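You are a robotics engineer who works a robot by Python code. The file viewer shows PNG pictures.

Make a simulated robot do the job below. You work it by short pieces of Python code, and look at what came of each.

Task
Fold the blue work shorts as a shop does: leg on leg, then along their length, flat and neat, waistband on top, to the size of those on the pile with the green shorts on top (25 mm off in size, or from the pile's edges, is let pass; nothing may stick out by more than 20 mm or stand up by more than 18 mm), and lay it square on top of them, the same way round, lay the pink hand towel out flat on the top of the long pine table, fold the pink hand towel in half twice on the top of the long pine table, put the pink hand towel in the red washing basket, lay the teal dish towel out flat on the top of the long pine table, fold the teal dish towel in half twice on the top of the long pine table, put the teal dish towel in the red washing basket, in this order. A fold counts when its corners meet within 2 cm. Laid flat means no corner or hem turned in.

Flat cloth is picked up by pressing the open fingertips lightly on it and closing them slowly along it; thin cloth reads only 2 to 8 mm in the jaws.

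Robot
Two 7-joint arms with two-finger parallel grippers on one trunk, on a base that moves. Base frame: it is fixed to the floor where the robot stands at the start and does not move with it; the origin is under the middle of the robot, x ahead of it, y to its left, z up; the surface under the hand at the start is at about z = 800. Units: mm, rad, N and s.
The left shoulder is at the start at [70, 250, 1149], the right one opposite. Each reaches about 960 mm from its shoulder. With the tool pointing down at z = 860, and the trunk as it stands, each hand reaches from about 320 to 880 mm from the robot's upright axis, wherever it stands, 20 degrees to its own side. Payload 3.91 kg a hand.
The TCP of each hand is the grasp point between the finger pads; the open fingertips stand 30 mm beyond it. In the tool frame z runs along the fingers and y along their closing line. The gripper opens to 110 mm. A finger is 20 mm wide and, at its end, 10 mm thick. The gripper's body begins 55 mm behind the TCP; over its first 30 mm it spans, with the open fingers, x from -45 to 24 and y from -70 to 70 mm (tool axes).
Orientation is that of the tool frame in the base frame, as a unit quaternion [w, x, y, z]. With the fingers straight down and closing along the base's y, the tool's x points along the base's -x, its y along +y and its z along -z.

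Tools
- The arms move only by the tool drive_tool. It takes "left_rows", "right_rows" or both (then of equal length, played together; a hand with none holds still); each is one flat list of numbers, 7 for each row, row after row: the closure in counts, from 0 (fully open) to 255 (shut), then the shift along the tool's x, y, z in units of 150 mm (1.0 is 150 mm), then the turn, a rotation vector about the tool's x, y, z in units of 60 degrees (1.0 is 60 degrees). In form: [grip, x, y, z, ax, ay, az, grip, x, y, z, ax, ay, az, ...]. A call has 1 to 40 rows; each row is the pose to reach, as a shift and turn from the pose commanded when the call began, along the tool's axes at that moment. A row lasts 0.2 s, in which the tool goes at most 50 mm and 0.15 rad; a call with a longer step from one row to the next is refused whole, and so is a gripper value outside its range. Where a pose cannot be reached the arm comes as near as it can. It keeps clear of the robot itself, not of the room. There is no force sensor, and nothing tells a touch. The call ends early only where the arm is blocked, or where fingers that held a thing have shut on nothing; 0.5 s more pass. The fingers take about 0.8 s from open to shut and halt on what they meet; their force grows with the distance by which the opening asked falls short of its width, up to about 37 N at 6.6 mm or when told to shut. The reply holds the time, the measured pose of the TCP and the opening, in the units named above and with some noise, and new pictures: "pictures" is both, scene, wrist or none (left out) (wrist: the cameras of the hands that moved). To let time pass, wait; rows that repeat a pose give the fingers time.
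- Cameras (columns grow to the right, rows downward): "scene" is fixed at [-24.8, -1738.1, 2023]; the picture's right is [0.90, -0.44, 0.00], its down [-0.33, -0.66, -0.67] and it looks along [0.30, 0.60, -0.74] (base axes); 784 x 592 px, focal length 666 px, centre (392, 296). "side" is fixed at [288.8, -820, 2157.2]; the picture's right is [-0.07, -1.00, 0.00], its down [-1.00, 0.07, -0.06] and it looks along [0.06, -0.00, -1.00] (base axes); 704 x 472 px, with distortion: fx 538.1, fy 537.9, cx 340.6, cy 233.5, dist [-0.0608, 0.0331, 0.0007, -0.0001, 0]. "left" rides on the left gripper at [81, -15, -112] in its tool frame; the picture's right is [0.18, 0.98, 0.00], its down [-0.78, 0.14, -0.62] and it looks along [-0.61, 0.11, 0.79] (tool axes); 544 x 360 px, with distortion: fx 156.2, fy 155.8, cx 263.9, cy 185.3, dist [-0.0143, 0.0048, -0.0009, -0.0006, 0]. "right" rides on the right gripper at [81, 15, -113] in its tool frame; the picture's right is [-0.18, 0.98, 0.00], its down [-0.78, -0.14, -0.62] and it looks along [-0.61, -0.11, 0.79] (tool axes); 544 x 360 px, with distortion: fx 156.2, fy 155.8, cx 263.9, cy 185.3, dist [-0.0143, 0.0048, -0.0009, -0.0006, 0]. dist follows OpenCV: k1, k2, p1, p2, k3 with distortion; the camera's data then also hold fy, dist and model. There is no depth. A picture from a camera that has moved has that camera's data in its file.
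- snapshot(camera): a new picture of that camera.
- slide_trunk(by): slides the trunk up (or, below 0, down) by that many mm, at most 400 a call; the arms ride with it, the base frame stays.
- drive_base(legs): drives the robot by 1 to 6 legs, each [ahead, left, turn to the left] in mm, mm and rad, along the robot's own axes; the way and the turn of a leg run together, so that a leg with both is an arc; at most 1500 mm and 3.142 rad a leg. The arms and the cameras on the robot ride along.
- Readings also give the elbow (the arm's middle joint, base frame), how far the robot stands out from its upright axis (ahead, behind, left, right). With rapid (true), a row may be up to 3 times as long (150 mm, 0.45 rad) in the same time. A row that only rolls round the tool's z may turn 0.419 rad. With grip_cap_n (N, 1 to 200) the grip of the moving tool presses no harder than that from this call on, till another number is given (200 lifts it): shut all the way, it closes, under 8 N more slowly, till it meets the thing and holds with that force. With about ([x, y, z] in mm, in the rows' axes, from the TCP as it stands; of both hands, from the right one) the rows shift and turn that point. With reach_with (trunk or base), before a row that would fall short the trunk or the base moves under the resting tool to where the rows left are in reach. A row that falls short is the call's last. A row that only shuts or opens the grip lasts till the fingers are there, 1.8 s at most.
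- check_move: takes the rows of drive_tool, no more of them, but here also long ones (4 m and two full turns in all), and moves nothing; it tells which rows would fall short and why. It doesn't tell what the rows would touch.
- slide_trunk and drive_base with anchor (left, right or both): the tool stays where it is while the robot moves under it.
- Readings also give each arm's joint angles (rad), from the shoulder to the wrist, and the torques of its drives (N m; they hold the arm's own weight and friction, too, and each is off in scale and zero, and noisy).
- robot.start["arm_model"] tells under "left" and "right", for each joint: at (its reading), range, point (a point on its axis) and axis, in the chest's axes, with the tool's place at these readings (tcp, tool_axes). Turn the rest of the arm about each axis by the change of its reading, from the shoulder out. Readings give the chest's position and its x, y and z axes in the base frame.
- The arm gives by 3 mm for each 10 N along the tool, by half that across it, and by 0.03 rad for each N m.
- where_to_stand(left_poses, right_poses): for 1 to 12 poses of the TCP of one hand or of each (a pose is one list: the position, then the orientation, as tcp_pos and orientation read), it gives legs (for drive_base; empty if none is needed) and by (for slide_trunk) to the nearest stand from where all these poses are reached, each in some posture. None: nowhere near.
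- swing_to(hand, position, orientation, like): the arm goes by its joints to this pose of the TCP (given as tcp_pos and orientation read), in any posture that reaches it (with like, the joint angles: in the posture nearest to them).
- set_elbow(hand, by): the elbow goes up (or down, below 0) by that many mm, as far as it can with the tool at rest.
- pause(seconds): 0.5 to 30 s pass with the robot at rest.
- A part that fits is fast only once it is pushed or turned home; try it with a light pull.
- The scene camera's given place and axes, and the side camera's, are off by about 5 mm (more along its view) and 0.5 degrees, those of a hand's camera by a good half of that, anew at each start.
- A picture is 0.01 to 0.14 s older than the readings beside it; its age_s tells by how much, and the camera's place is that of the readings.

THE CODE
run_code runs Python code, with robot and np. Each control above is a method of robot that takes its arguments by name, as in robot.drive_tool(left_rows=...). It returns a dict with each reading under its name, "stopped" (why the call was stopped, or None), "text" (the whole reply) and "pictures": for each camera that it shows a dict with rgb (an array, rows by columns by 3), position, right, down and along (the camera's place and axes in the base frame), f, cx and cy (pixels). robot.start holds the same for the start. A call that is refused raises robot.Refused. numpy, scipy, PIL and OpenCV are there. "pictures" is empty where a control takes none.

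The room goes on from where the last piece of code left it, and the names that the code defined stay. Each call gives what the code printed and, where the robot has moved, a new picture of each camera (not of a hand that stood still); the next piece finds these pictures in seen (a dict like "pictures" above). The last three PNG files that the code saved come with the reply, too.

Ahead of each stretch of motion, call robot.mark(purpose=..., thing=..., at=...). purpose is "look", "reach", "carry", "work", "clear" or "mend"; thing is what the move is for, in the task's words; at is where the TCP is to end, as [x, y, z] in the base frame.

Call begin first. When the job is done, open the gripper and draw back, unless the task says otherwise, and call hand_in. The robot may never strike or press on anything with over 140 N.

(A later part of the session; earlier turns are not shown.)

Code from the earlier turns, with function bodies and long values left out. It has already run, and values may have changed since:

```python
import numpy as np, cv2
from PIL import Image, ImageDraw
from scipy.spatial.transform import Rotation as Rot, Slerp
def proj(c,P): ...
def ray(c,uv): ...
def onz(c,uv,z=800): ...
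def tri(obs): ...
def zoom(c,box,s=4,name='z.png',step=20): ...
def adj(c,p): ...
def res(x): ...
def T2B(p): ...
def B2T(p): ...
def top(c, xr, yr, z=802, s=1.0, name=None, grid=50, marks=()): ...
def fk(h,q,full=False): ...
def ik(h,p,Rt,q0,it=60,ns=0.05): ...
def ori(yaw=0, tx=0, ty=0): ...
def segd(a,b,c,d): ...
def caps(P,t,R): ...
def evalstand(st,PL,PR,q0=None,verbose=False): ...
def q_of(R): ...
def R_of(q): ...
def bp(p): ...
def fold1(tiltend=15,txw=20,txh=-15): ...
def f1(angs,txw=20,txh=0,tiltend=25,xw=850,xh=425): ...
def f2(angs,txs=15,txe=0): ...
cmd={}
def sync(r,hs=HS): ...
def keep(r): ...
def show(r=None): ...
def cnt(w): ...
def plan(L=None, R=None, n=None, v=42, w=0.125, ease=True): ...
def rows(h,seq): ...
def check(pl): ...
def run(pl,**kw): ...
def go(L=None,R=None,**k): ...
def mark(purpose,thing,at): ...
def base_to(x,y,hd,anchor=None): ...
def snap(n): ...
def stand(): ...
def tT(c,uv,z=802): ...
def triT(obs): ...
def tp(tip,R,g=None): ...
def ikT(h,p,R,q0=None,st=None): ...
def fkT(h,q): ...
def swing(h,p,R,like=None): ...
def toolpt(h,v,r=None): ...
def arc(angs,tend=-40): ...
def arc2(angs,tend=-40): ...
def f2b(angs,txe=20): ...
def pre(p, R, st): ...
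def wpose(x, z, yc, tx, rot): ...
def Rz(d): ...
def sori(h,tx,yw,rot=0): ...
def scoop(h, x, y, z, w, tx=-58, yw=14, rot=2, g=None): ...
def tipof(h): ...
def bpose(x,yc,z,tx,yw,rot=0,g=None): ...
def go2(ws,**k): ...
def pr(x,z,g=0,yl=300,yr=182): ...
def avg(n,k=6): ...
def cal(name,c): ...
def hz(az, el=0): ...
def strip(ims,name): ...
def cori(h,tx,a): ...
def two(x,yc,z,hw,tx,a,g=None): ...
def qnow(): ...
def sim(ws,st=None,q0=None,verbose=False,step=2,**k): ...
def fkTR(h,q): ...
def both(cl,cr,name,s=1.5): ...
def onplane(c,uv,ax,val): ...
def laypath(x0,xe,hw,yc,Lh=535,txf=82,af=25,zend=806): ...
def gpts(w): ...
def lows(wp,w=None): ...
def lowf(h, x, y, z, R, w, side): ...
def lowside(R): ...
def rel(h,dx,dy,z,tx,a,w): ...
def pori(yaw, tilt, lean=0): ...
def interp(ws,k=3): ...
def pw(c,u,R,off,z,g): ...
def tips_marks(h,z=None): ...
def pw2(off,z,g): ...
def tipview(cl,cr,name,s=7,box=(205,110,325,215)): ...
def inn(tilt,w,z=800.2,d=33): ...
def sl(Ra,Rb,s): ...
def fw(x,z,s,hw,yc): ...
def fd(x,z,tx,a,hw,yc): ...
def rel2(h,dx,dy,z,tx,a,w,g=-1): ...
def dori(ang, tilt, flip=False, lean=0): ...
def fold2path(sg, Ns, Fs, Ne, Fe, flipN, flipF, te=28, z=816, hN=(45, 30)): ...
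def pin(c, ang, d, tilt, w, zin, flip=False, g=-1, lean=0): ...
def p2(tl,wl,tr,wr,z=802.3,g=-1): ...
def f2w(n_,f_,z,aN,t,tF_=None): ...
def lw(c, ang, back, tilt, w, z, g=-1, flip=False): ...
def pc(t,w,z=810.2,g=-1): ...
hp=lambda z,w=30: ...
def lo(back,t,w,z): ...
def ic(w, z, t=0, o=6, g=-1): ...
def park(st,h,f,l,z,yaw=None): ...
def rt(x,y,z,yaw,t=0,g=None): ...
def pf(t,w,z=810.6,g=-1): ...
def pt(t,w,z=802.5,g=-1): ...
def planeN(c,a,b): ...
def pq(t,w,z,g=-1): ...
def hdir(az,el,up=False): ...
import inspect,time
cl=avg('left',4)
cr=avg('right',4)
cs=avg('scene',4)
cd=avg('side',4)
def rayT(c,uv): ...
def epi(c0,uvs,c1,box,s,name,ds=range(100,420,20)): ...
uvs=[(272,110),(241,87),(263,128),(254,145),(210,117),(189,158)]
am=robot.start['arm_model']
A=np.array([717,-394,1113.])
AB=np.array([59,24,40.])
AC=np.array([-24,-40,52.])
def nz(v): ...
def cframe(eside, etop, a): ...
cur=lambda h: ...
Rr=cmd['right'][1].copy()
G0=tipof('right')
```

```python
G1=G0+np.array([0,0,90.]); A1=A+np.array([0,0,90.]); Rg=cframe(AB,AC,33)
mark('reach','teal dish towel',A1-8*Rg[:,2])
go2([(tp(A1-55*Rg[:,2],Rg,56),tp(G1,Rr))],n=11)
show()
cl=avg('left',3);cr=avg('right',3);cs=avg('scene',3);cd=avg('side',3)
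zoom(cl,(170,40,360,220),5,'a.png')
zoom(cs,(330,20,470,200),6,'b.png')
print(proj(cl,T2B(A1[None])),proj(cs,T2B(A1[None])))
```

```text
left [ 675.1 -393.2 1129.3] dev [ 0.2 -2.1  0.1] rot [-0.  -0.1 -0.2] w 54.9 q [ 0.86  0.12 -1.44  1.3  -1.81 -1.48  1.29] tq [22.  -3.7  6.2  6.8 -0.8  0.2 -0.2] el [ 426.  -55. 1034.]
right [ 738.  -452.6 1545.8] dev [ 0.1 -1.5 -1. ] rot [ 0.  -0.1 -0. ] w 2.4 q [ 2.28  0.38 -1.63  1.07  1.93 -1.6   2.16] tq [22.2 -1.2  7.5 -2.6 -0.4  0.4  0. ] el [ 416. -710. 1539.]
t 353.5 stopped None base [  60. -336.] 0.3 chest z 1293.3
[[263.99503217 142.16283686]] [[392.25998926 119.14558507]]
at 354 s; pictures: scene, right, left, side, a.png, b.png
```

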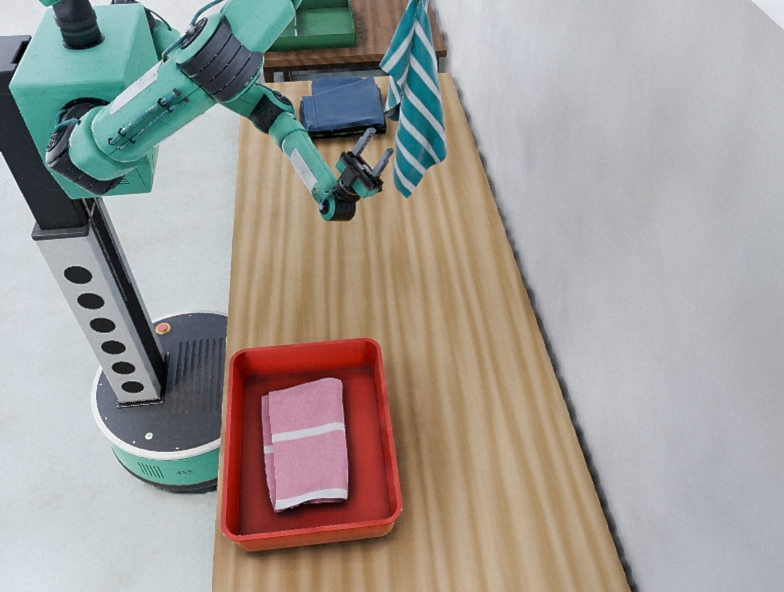

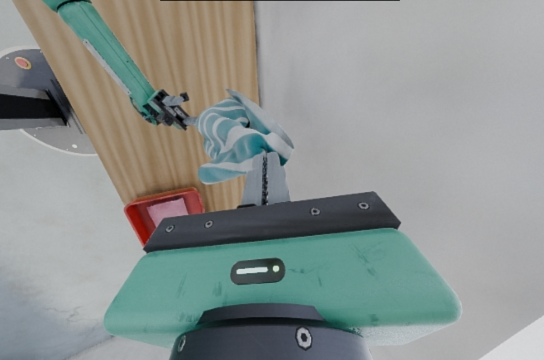

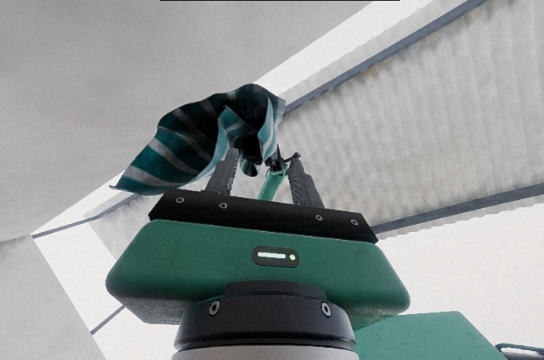

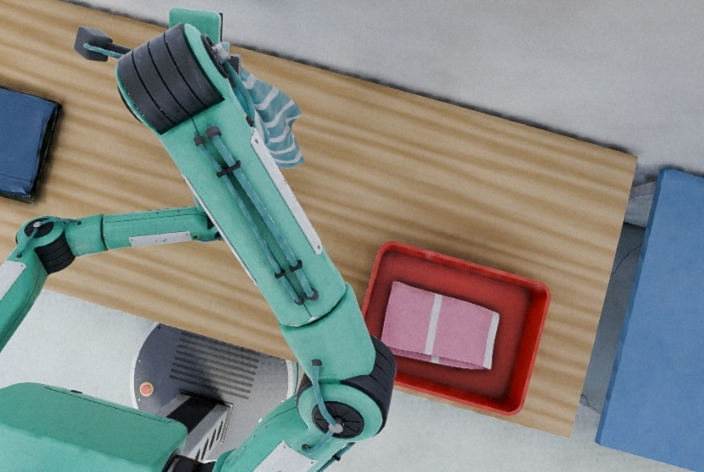

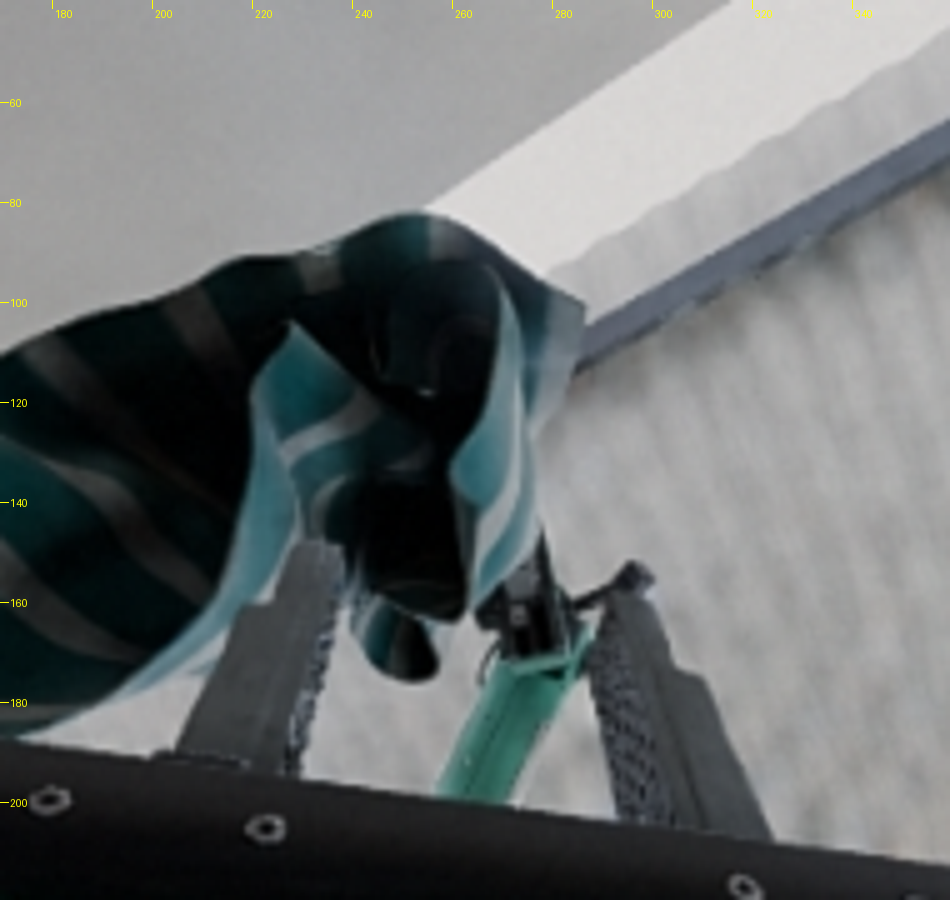

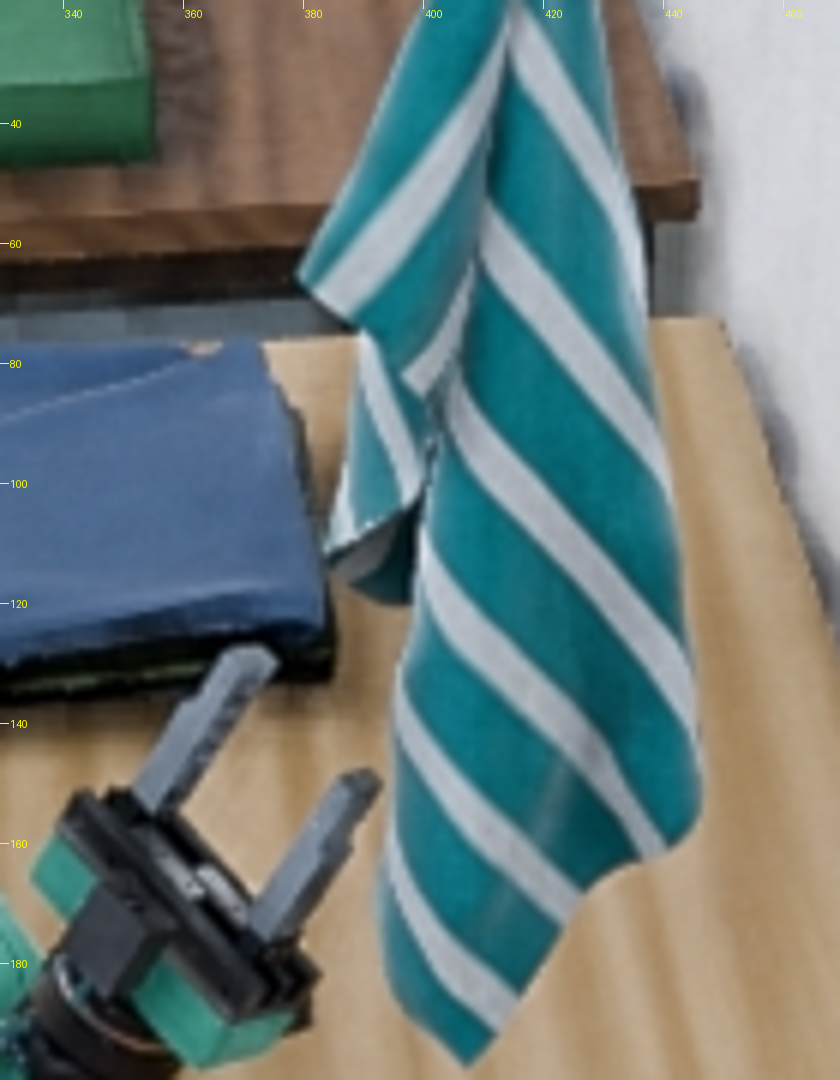

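```python
o0=np.array([523.5,-250,1031.9])+np.array([0,1.8,89.2]); d0=nz(np.array([721.,-397,1115])-np.array([523.5,-250,1031.9]))
o1,d1=rayT(cl,(259.6,133))
t=np.linalg.lstsq(np.stack([d0,-d1],1),o1-o0,rcond=None)[0]; P0=o0+d0*t[0];P1=o1+d1*t[1]
print(t,P0,P1)
print(triT([(cl,(259.6,133)),(cs,(397,120))]))
Rl=cmd['left'][1]; tipL=tipof('left')
print('tool',Rl.T@(P1-tipL))
Cc=triT([(cl,(262,163)),(cs,(384,111))]); print(Cc,Rl.T@(Cc[0]-tipL))
for i in range(3):
    c=snap('left'); zoom(c,(235,100,300,175),8,f's{i}.png',step=10); time.sleep(0.25)
strip([Image.open(f's{i}.png') for i in range(3)],'a.png')
```

```text
[268.68236518 220.18478559] [ 727.71483135 -400.19787448 1207.02532904] [ 731.15381598 -395.40251821 1207.33481047]
(array([ 728.4, -393.2, 1199.1]), [array([0.5, 0.5]), array([0.4, 0.1])])
tool [ 7.14512584 -7.28697656 65.81366244]
(array([ 695.8, -419.6, 1241. ]), [array([-0.1, -0.2]), array([-0.1, -0. ])]) [-44.47452365   4.77577157  78.40958675]
at 355 s; pictures: s1.png, s2.png, a.png
```

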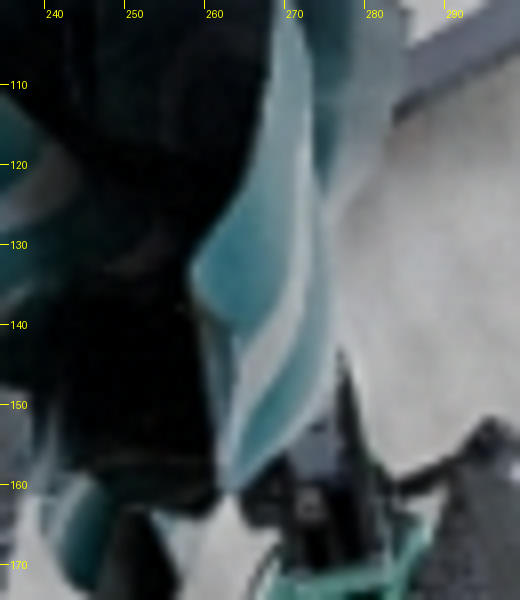

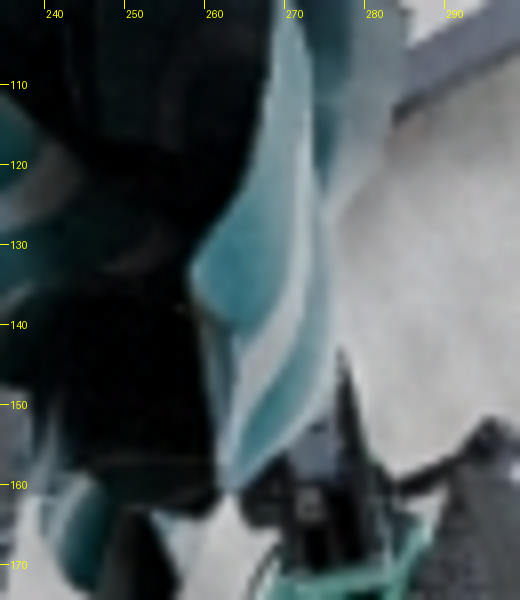

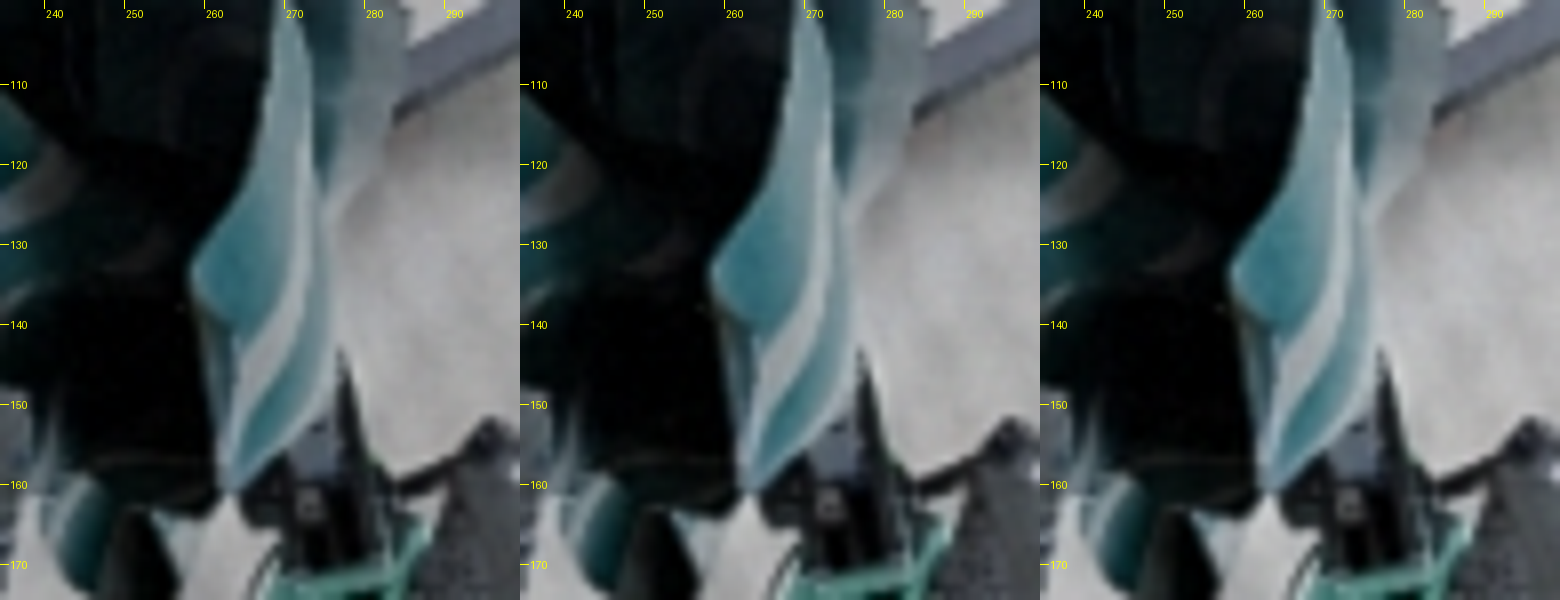

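```python
A2=np.array([729,-395,1202.])+np.array([0,1.5,0])
cl0=cl
go(L=[tp(A2+Rg@np.array([-1,3,20.]),Rg,36)],n=7)
show()
cl=avg('left',3);cs=avg('scene',3)
zoom(cl,(210,90,330,210),8,'a.png',step=10)
zoom(cs,(350,70,440,170),9,'b.png',step=10)
print(tips_marks('left'))
```

```text
left [ 721.7 -393.4 1195.1] dev [-0.1 -1.9  0.4] rot [0.1 0.  0. ] w 36.8 q [ 0.96  0.1  -1.38  1.28 -1.73 -1.39  1.3 ] tq [23.1 -3.2  6.   6.6 -0.9  0.2 -0.2] el [ 453.  -59. 1070.]
right [ 738.  -452.9 1545.8] dev [ 0.1 -1.8 -1. ] rot [ 0.2 -0.1 -0. ] w 2.4 q [ 2.28  0.38 -1.64  1.07  1.93 -1.6   2.16] tq [22.7 -1.6  6.9 -2.4 -0.4  0.5  0.1] el [ 416. -711. 1540.]
t 357.1 stopped None base [  60. -336.] 0.3 chest z 1294.3
[array([ 739.71071561, -415.04672952, 1218.45376727]), array([ 719.73583941, -386.81483483, 1231.03170205]), array([ 753.27984377, -402.23866338, 1211.25430879]), array([ 733.30496757, -374.00676869, 1223.83224357])]
at 357 s; pictures: scene, left, side, a.png, b.png
```

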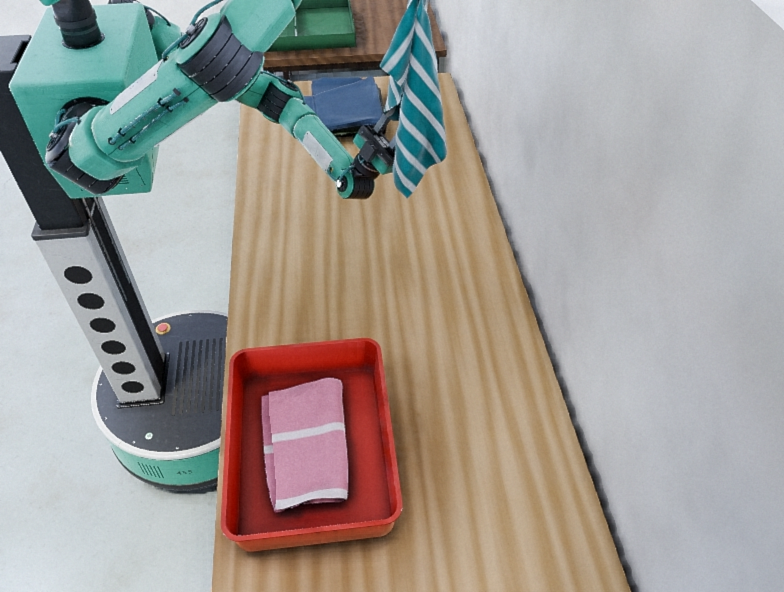

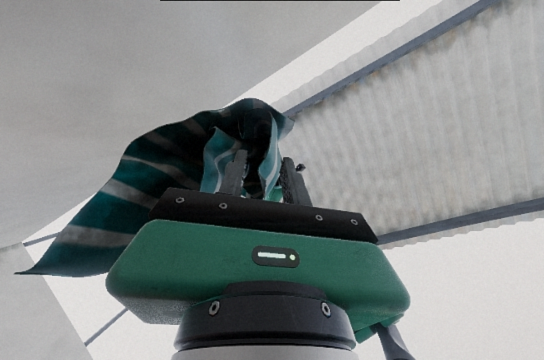

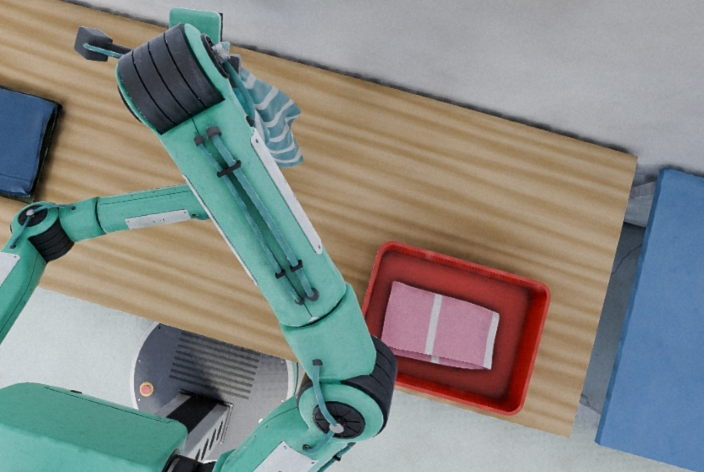

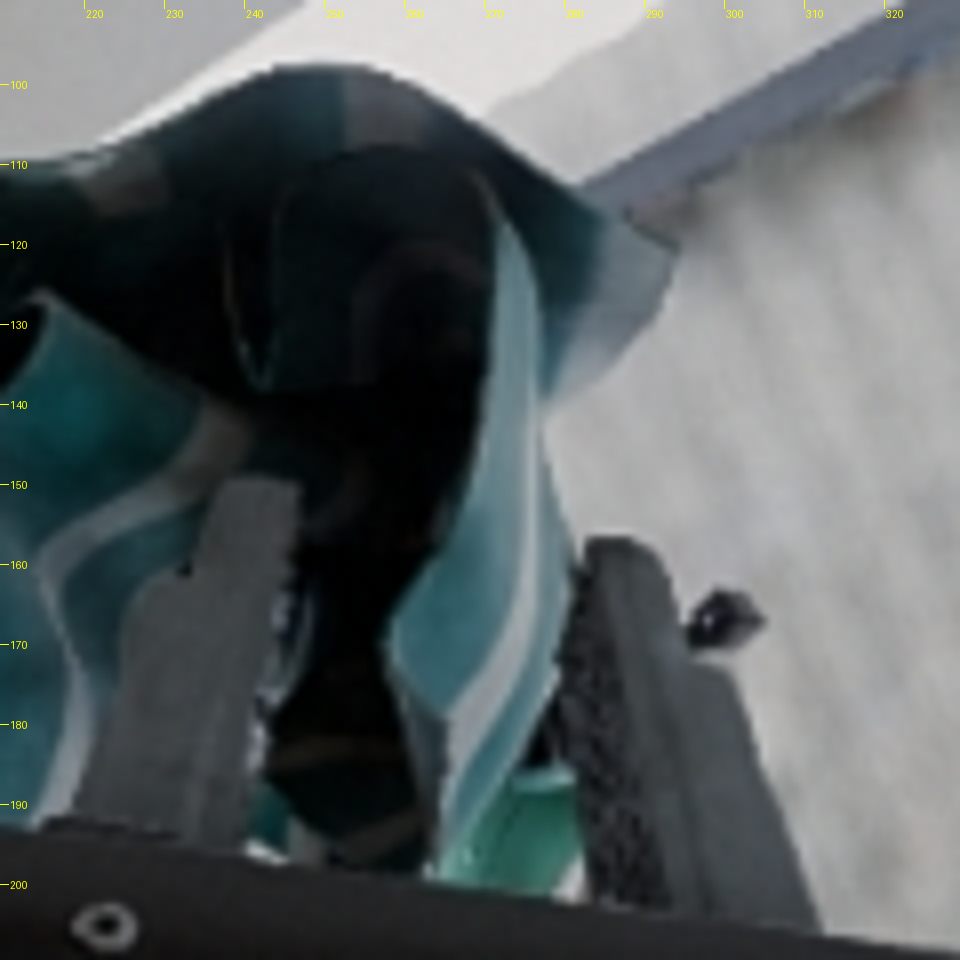

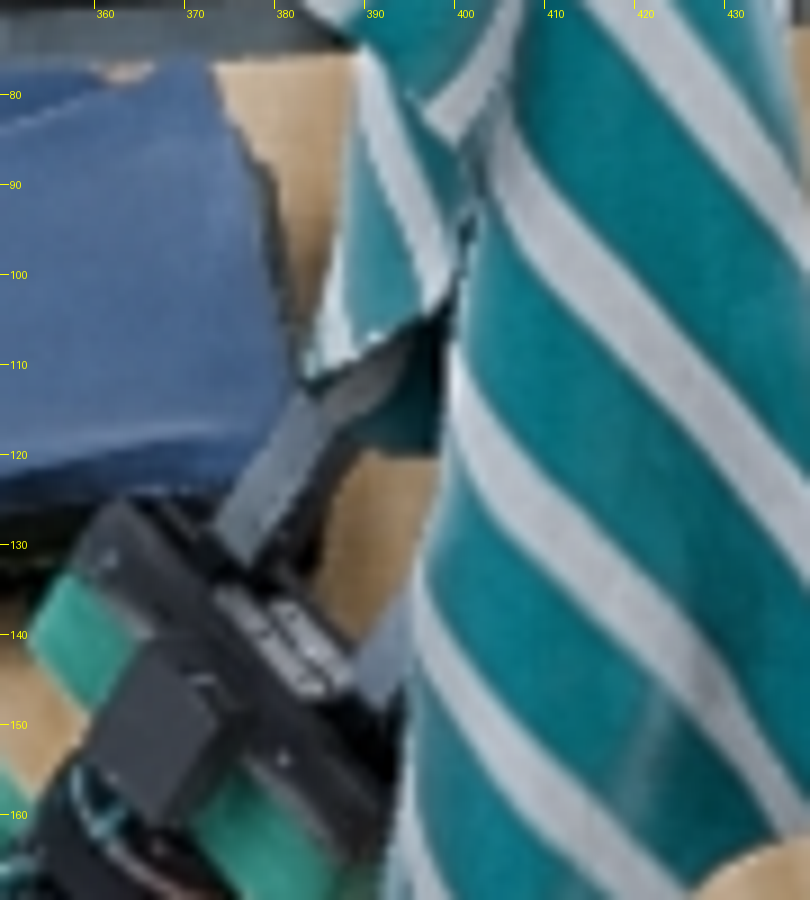

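```python
Rl=cmd['left'][1]; tipL=tipof('left')+np.array([0,-1.9,0.4])
for a,b in [((259,133),(258,169.5)),((263.5,140),(265.5,179)),((268,93),(269,111))]:
    P=triT([(cl0,a),(cl,b)]); print(P, Rl.T@(P[0]-tipL))
P=triT([(cl0,(259,133)),(cl,(258,169.5)),(cs,(398,120))]); print(P, Rl.T@(P[0]-tipL))
```

```text
(array([ 732.7, -397.5, 1210.9]), [array([-0.5, -0. ]), array([0.6, 0. ])]) [ -0.8988821   -3.73056373 -10.71503778]
(array([ 721.3, -395.3, 1211.4]), [array([ 0., -0.]), array([-0.1,  0. ])]) [ -7.40923292   4.31791373 -15.99588457]
(array([ 792. , -370.3, 1260.1]), [array([-0.8,  0. ]), array([ 1., -0.])]) [38.9963142   1.69242889 60.39005671]
(array([ 730.8, -394.4, 1200.2]), [array([-0.3, -0.7]), array([0.9, 1.9]), array([ 0.5, -0.1])]) [  3.65509784  -3.95756385 -21.05523786]
at 357 s; pictures: none, as the robot has not moved
```

```python
t1=tipof('left')+Rg@np.array([0,2,7.])
go(L=[tp(t1,Rg,22)],n=2)
go(L=[tp(t1,Rg,0)],n=2,grip_cap_n=20)
show()
cl=avg('left',3);cs=avg('scene',3)
zoom(cl,(210,90,330,210),8,'a.png',step=10)
zoom(cs,(350,70,440,170),9,'b.png',step=10)
```

```text
left [ 723.5 -391.9 1201.6] dev [-0.7 -1.8  0.1] rot [ 0.1  0.2 -0.1] w 2.1 q [ 0.97  0.11 -1.37  1.29 -1.72 -1.38  1.29] tq [23.2 -3.2  6.5  5.8 -0.9  0.1 -0.1] el [ 454.  -57. 1072.]
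right [ 738.  -452.7 1545.8] dev [ 0.1 -1.6 -1. ] rot [ 0.2 -0.1 -0. ] w 2.4 q [ 2.28  0.38 -1.64  1.07  1.93 -1.6   2.16] tq [22.4 -0.8  7.4 -2.8 -0.4  0.5  0.1] el [ 416. -711. 1540.]
t 359.8 stopped None base [  60. -336.] 0.3 chest z 1294.3
at 360 s; pictures: scene, left, side, a.png, b.png
```

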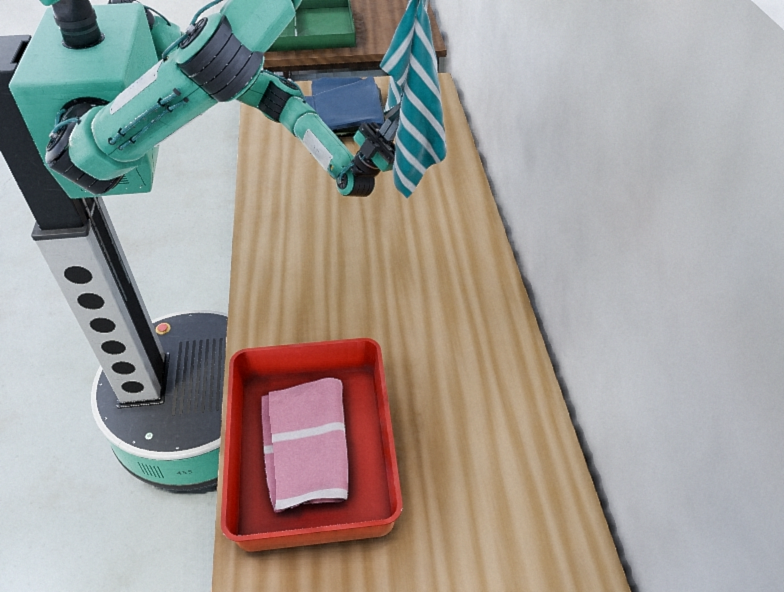

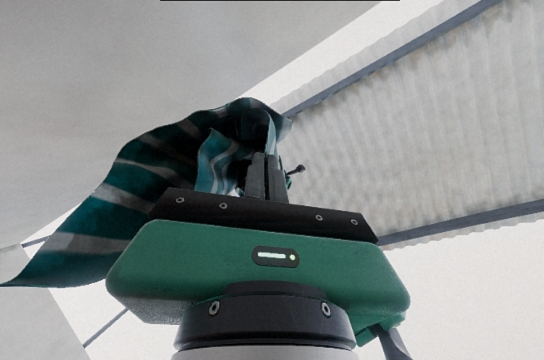

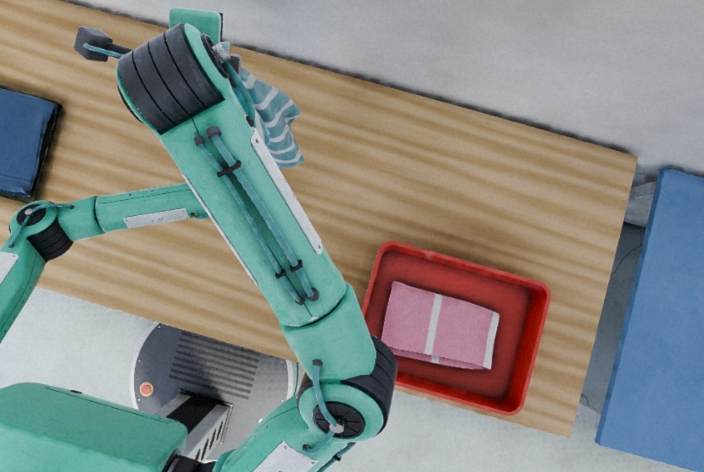

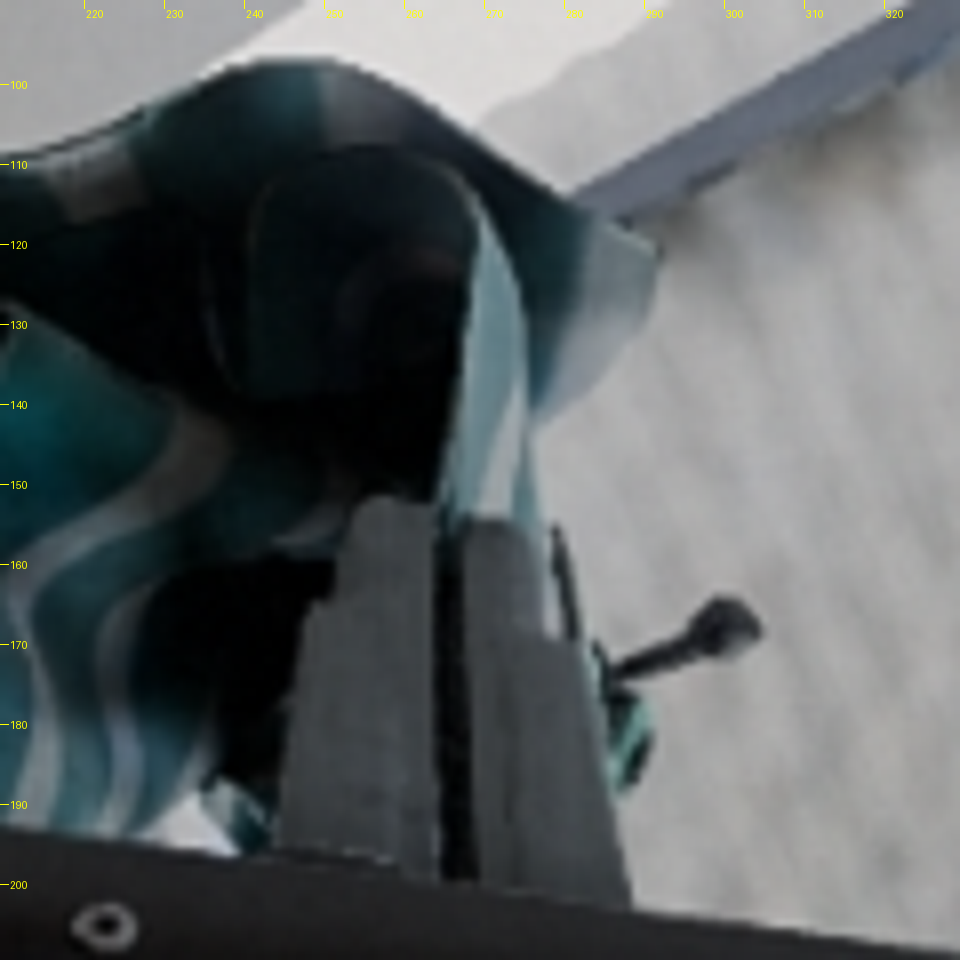

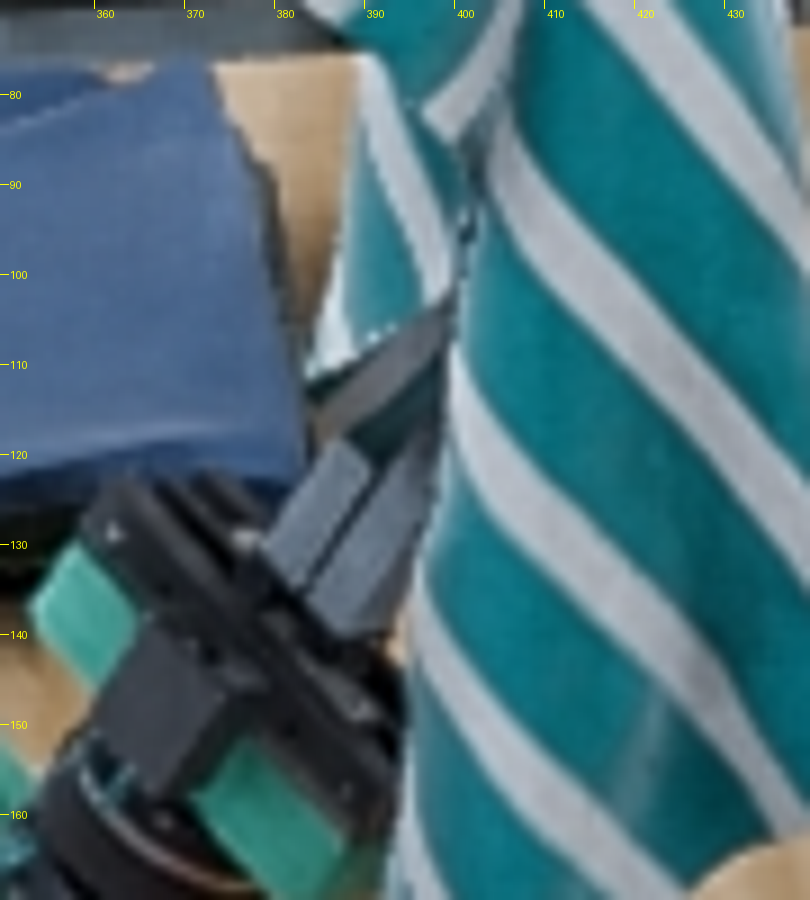

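```python
Rf=cori('left',30,35)
for s in np.linspace(0,1,5): print(s,np.round(sl(Rg,Rf,s)[:,2],2),np.round(sl(Rg,Rf,s)[:,0],2))
LT=[(690,-360,1275),(640,-300,1350),(640,-250,1440),(690,-220,1510)]
RTp=[(790,-450,1490),(830,-455,1440),(830,-455,1390),(800,-460,1360)]
ws=[]
for i,s in enumerate((.25,.5,.75,1)):
    R=sl(Rg,Rf,s); v=np.array(RTp[i],float)-LT[i]
    print(round(np.linalg.norm(v)),np.round(R.T@nz(v),2),'down in tool',np.round(R.T@[0,0,-1],2))
    ws.append((tp(LT[i],R),tp(RTp[i],Rr)))
print(sim(ws,verbose=True,step=3))
```

```text
0.0 [ 0.49 -0.03  0.87] [ 0.68  0.64 -0.36]
0.25 [ 0.77 -0.31  0.57] [ 0.61  0.64 -0.47]
0.5 [ 0.85 -0.52  0.13] [ 0.5   0.68 -0.54]
0.75 [ 0.72 -0.61 -0.33] [ 0.38  0.74 -0.55]
1.0 [ 0.41 -0.57 -0.71] [ 0.29  0.82 -0.5 ]
254 [-0.39  0.24  0.89] down in tool [ 0.47 -0.68 -0.57]
261 [-0.23  0.12  0.97] down in tool [ 0.54 -0.83 -0.13]
284 [-0.18  0.06  0.98] down in tool [ 0.55 -0.77  0.33]
304 [-0.3   0.07  0.95] down in tool [ 0.5  -0.5   0.71]
 l e0 [ 0.89  0.3  -1.25  1.72 -1.45 -1.03  0.99] el[ 430.   16. 1055.] r e0 [ 2.17  0.35 -1.53  1.    1.82 -1.63  2.12] el[ 442. -700. 1514.] 337
 l e0 [ 0.93  0.48 -1.16  2.1  -0.79 -0.9   0.51] el[ 421.   85. 1084.] r e0 [ 2.11  0.33 -1.51  0.94  1.77 -1.6   2.08] el[ 457. -693. 1496.] 289
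 l e0 [ 1.25  0.71 -1.12  2.32  0.08 -0.99  0.24] el[ 426.  165. 1205.] r e0 [ 2.04  0.33 -1.49  0.93  1.71 -1.56  2.05] el[ 470. -693. 1471.] 264
 l e0 [ 1.66  0.85 -1.13  2.18  0.99 -0.95 -0.09] el[ 398.  207. 1328.] r e0 [ 1.99  0.38 -1.49  1.04  1.69 -1.51  2.1 ] el[ 474. -711. 1451.] 227
 l e0 [ 1.87  0.8  -1.13  1.88  1.59 -1.14 -0.47] el[ 400.  193. 1388.] r e0 [ 1.96  0.42 -1.5   1.13  1.67 -1.48  2.15] el[ 473. -727. 1438.] 212
 l e0 [ 1.97  0.63 -1.16  1.45  1.85 -1.45 -0.75] el[ 428.  138. 1434.] r e0 [ 1.95  0.49 -1.5   1.27  1.66 -1.46  2.22] el[ 465. -751. 1431.] 201
(0, 201, np.float64(0.19), 220)
at 360 s; pictures: none, as the robot has not moved
```

```python
RTp=[(790,-450,1490),(830,-455,1440),(825,-445,1385),(790,-420,1345)]
ws=[(tp(LT[i],sl(Rg,Rf,s)),tp(RTp[i],Rr)) for i,s in enumerate((.25,.5,.75,1))]
mark('carry','teal dish towel',ws[-1][0][0])
go2(ws,n=22)
show()
```

```text
Traceback (most recent call last):
  File "code159", line 5, in <module>
    go2(ws,n=22)
    ~~~^^^^^^^^^
  File "code45", line 9, in go2
    pl=plan([w[0] for w in ws],[w[1] for w in ws],**{a:k[a] for a in k if a in('n','v','w')})
ValueError: The length of `y` along `axis`=0 doesn't match the length of `x`
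at 360 s; pictures: none, as the robot has not moved
```

```python
go2(ws,n=[6,5,5,7])
show()
```

```text
left [ 678.  -205.3 1531.6] dev [ 0.3 -2.5  0.3] rot [ 0.1 -0.1  0.1] w 2.1 q [ 2.02  0.64 -1.22  1.46  1.9  -1.42 -0.75] tq [21.3 -2.8  7.  -1.3 -0.5  1.  -0.1] el [ 418.  142. 1447.]
right [ 778.6 -427.1 1371.2] dev [ 0.7 -1.1 -0.6] rot [ 0.2 -0.1  0.1] w 2.4 q [ 2.07  0.45 -1.71  1.33  1.79 -1.32  2.29] tq [24.2 -0.2  9.3 -2.8 -0.5  0.4  0. ] el [ 452. -737. 1468.]
t 365.5 stopped None base [  60. -336.] 0.3 chest z 1294.1
at 366 s; pictures: scene, right, left, side
```

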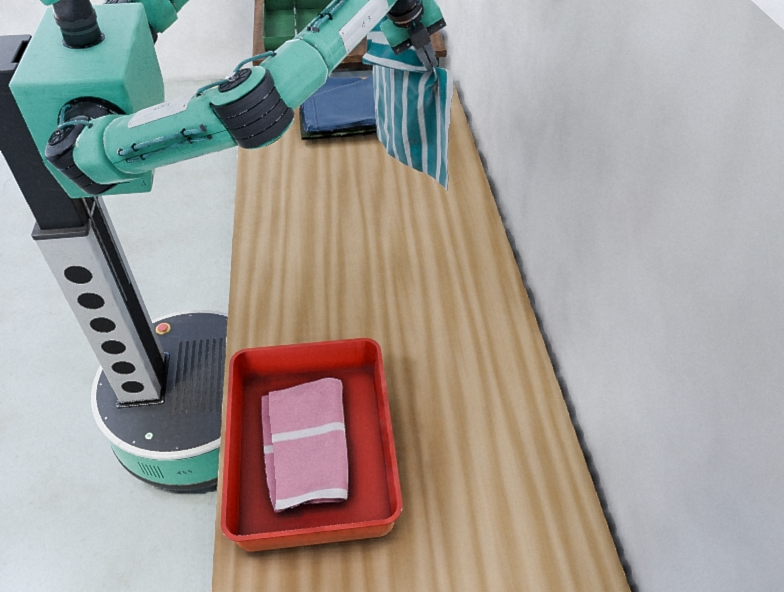

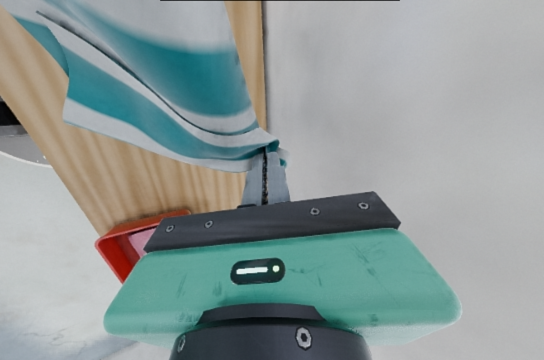

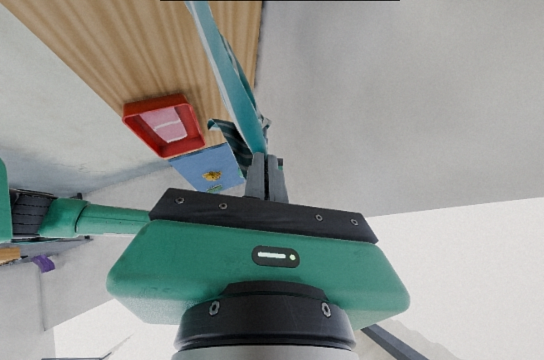

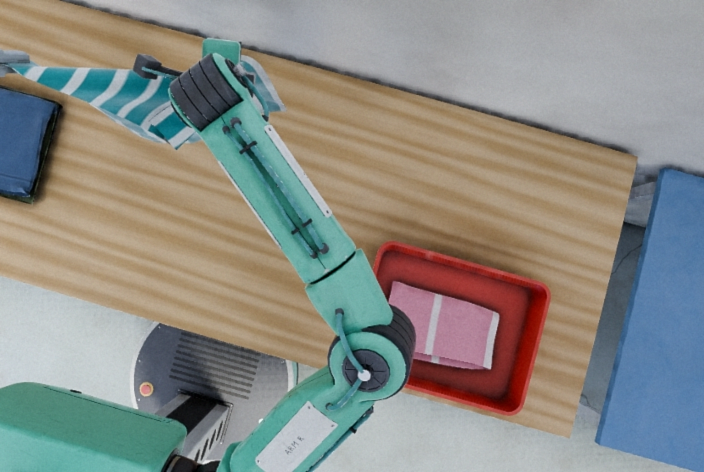

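```python
Lh=tp((690,-220,1510),Rf)
Rw=hdir(55,15)
wr=[tp((775,-470,1385),Rr,50),tp((720,-520,1340),ori(-10,35,12),50),tp((650,-500,1230),cori('right',50,40),50),tp((590,-410,1130),Rw,50)]
ws=[(Lh,w) for w in wr]
print(sim(ws,verbose=True,step=3))
pl=plan([w[0] for w in ws],[w[1] for w in ws]); print(len(pl['right']))
```

```text
l e0 [ 1.99  0.63 -1.19  1.45  1.87 -1.44 -0.76] el[ 425.  140. 1438.] r e0 [ 1.99  0.49 -1.53  1.31  1.7  -1.46  2.27] el[ 459. -751. 1445.] 182
 l e0 [ 1.99  0.63 -1.19  1.45  1.87 -1.44 -0.76] el[ 425.  140. 1438.] r e0 [ 2.01  0.58 -1.52  1.41  1.68 -1.48  2.05] el[ 439. -785. 1445.] 214
 l e0 [ 1.99  0.63 -1.19  1.45  1.87 -1.44 -0.75] el[ 425.  140. 1438.] r e0 [ 2.    0.67 -1.51  1.55  1.62 -1.45  1.75] el[ 423. -815. 1434.] 255
 l e0 [ 1.99  0.63 -1.19  1.45  1.87 -1.44 -0.75] el[ 425.  140. 1437.] r e0 [ 1.97  0.75 -1.49  1.68  1.55 -1.41  1.44] el[ 409. -841. 1416.] 264
 l e0 [ 1.99  0.63 -1.18  1.45  1.87 -1.44 -0.75] el[ 425.  139. 1437.] r e0 [ 1.92  0.82 -1.46  1.8   1.47 -1.35  1.14] el[ 398. -861. 1397.] 271
 l e0 [ 1.99  0.63 -1.18  1.45  1.87 -1.44 -0.75] el[ 426.  139. 1437.] r e0 [ 1.83  0.89 -1.4   1.94  1.34 -1.26  0.87] el[ 385. -881. 1368.] 292
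 l e0 [ 1.99  0.63 -1.18  1.45  1.87 -1.44 -0.75] el[ 426.  139. 1437.] r e0 [ 1.72  0.96 -1.34  2.04  1.25 -1.15  0.55] el[ 370. -900. 1336.] 327
 l e0 [ 1.99  0.63 -1.18  1.45  1.87 -1.44 -0.75] el[ 426.  139. 1436.] r e0 [ 1.58  1.03 -1.27  2.11  1.2  -1.02  0.18] el[ 351. -916. 1305.] 369
 l e0 [ 1.99  0.63 -1.18  1.45  1.87 -1.44 -0.75] el[ 426.  139. 1436.] r e0 [ 1.46  1.09 -1.21  2.15  1.23 -0.88 -0.24] el[ 331. -928. 1281.] 376
 l e0 [ 1.98  0.63 -1.18  1.45  1.87 -1.44 -0.75] el[ 426.  139. 1436.] r e0 [ 1.35  1.13 -1.17  2.16  1.34 -0.76 -0.72] el[ 314. -936. 1263.] 376
 l e0 [ 1.98  0.63 -1.18  1.45  1.86 -1.44 -0.75] el[ 426.  139. 1436.] r e0 [ 1.18  1.17 -1.13  2.17  1.44 -0.51 -0.76] el[ 290. -945. 1238.] 376
 l e0 [ 1.98  0.63 -1.18  1.45  1.86 -1.44 -0.75] el[ 426.  139. 1436.] r e0 [ 0.99  1.17 -1.13  2.19  1.51 -0.21 -0.71] el[ 279. -944. 1209.] 376
 l e0 [ 1.98  0.63 -1.17  1.45  1.86 -1.44 -0.75] el[ 427.  139. 1436.] r e0 [ 0.8   1.09 -1.13  2.18  1.24  0.08 -0.36] el[ 279. -930. 1164.] 376
 l e0 [ 1.98  0.63 -1.17  1.45  1.86 -1.44 -0.75] el[ 427.  139. 1435.] r e0 [ 0.56  0.94 -1.05  2.14  1.23  0.29 -0.31] el[ 269. -896. 1089.] 376
(0, 182, np.float64(0.33), 241)
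40
at 366 s; pictures: none, as the robot has not moved
```

```python
mark('clear','teal dish towel',(770,-460,1400))
go(R=[tp((788,-424,1349),Rr,45),tp((775,-470,1385),Rr,50)],n=[2,3])
show()
mark('reach','teal dish towel',(590,-410,1130))
wr=[tp((715,-520,1330),ori(-10,38,12),50),tp((650,-490,1220),sl(cori('right',50,40),Rw,0.1),50),tp((590,-410,1130),Rw,50)]
pl=plan(R=wr,w=0.14); print(len(pl['right']))
cs=avg('scene',2);cr=snap('right'); zoom(cr,(120,0,400,220),3,'a.png')
```

```text
left [ 677.6 -206.1 1531.9] dev [-0.1 -3.3  0.6] rot [ 0.2 -0.1 -0.1] w 2.1 q [ 2.02  0.63 -1.22  1.46  1.9  -1.42 -0.75] tq [21.2 -2.9  6.8 -2.5 -0.4  1.  -0.1] el [ 418.  141. 1447.]
right [ 763.4 -477.3 1411.5] dev [ 0.5 -1.3 -0.3] rot [0.1 0.  0.1] w 49.7 q [ 2.13  0.54 -1.7   1.34  1.84 -1.39  2.22] tq [23.4 -1.5  9.1 -3.  -0.3  0.3  0. ] el [ 429. -768. 1481.]
t 367.7 stopped None base [  60. -336.] 0.3 chest z 1294.0
33
at 368 s; pictures: scene, right, side, a.png
```

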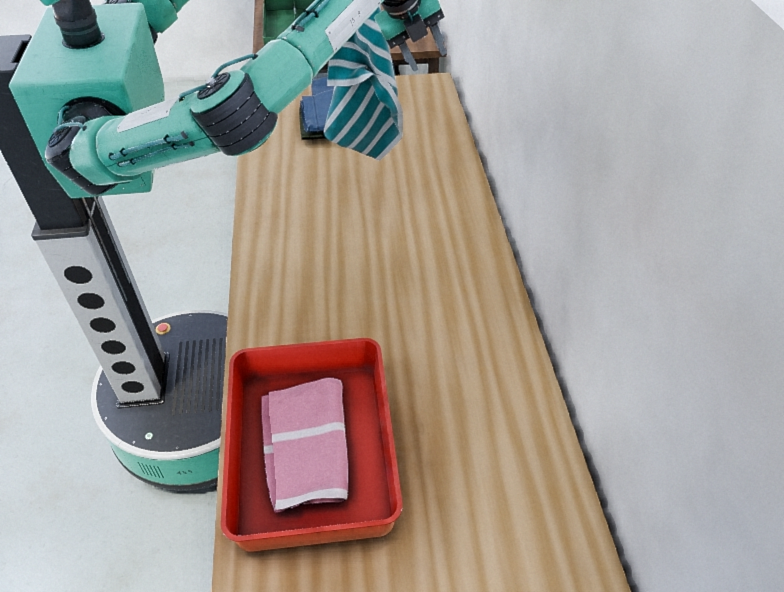

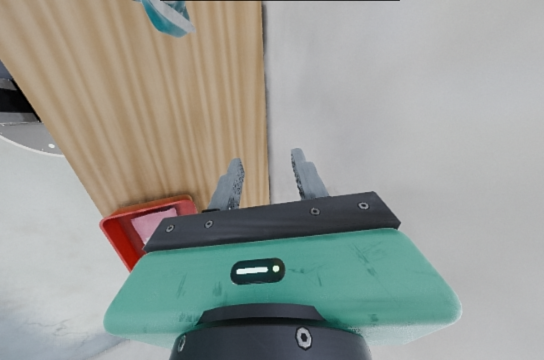

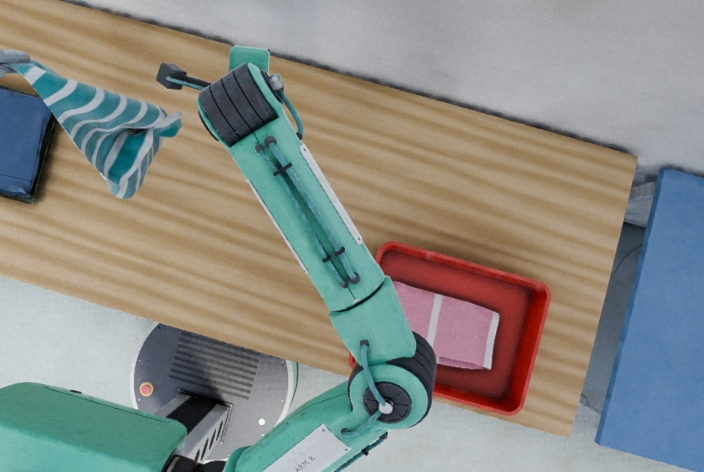

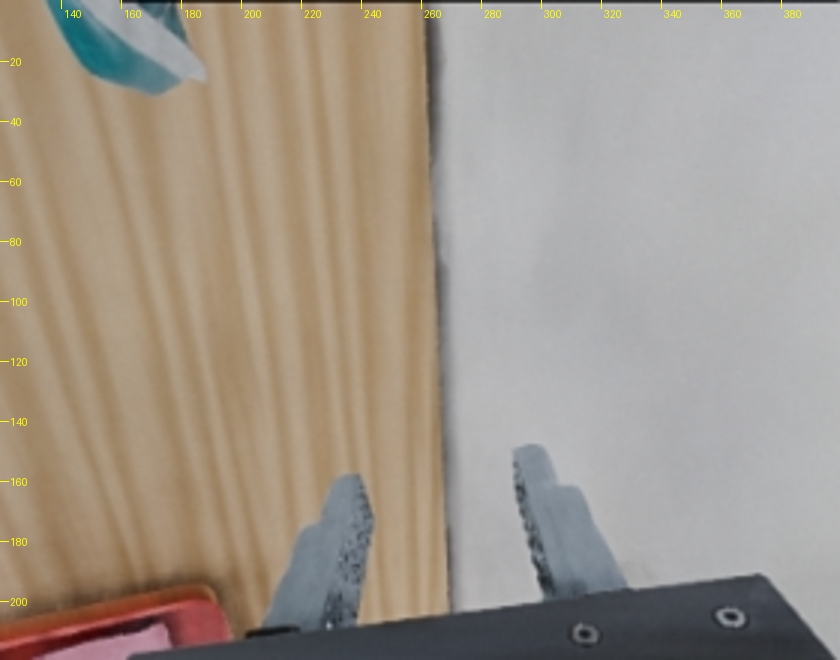

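```python
time.sleep(2)
cs=avg('scene',2);cd=avg('side',2);cl=avg('left',2);cr=avg('right',2)
zoom(cd,(0,30,220,220),5,'a.png')
zoom(cs,(300,0,440,180),6,'b.png')
zoom(cl,(100,0,400,200),4,'c.png')
```

```text
at 372 s; pictures: a.png, b.png, c.png
```

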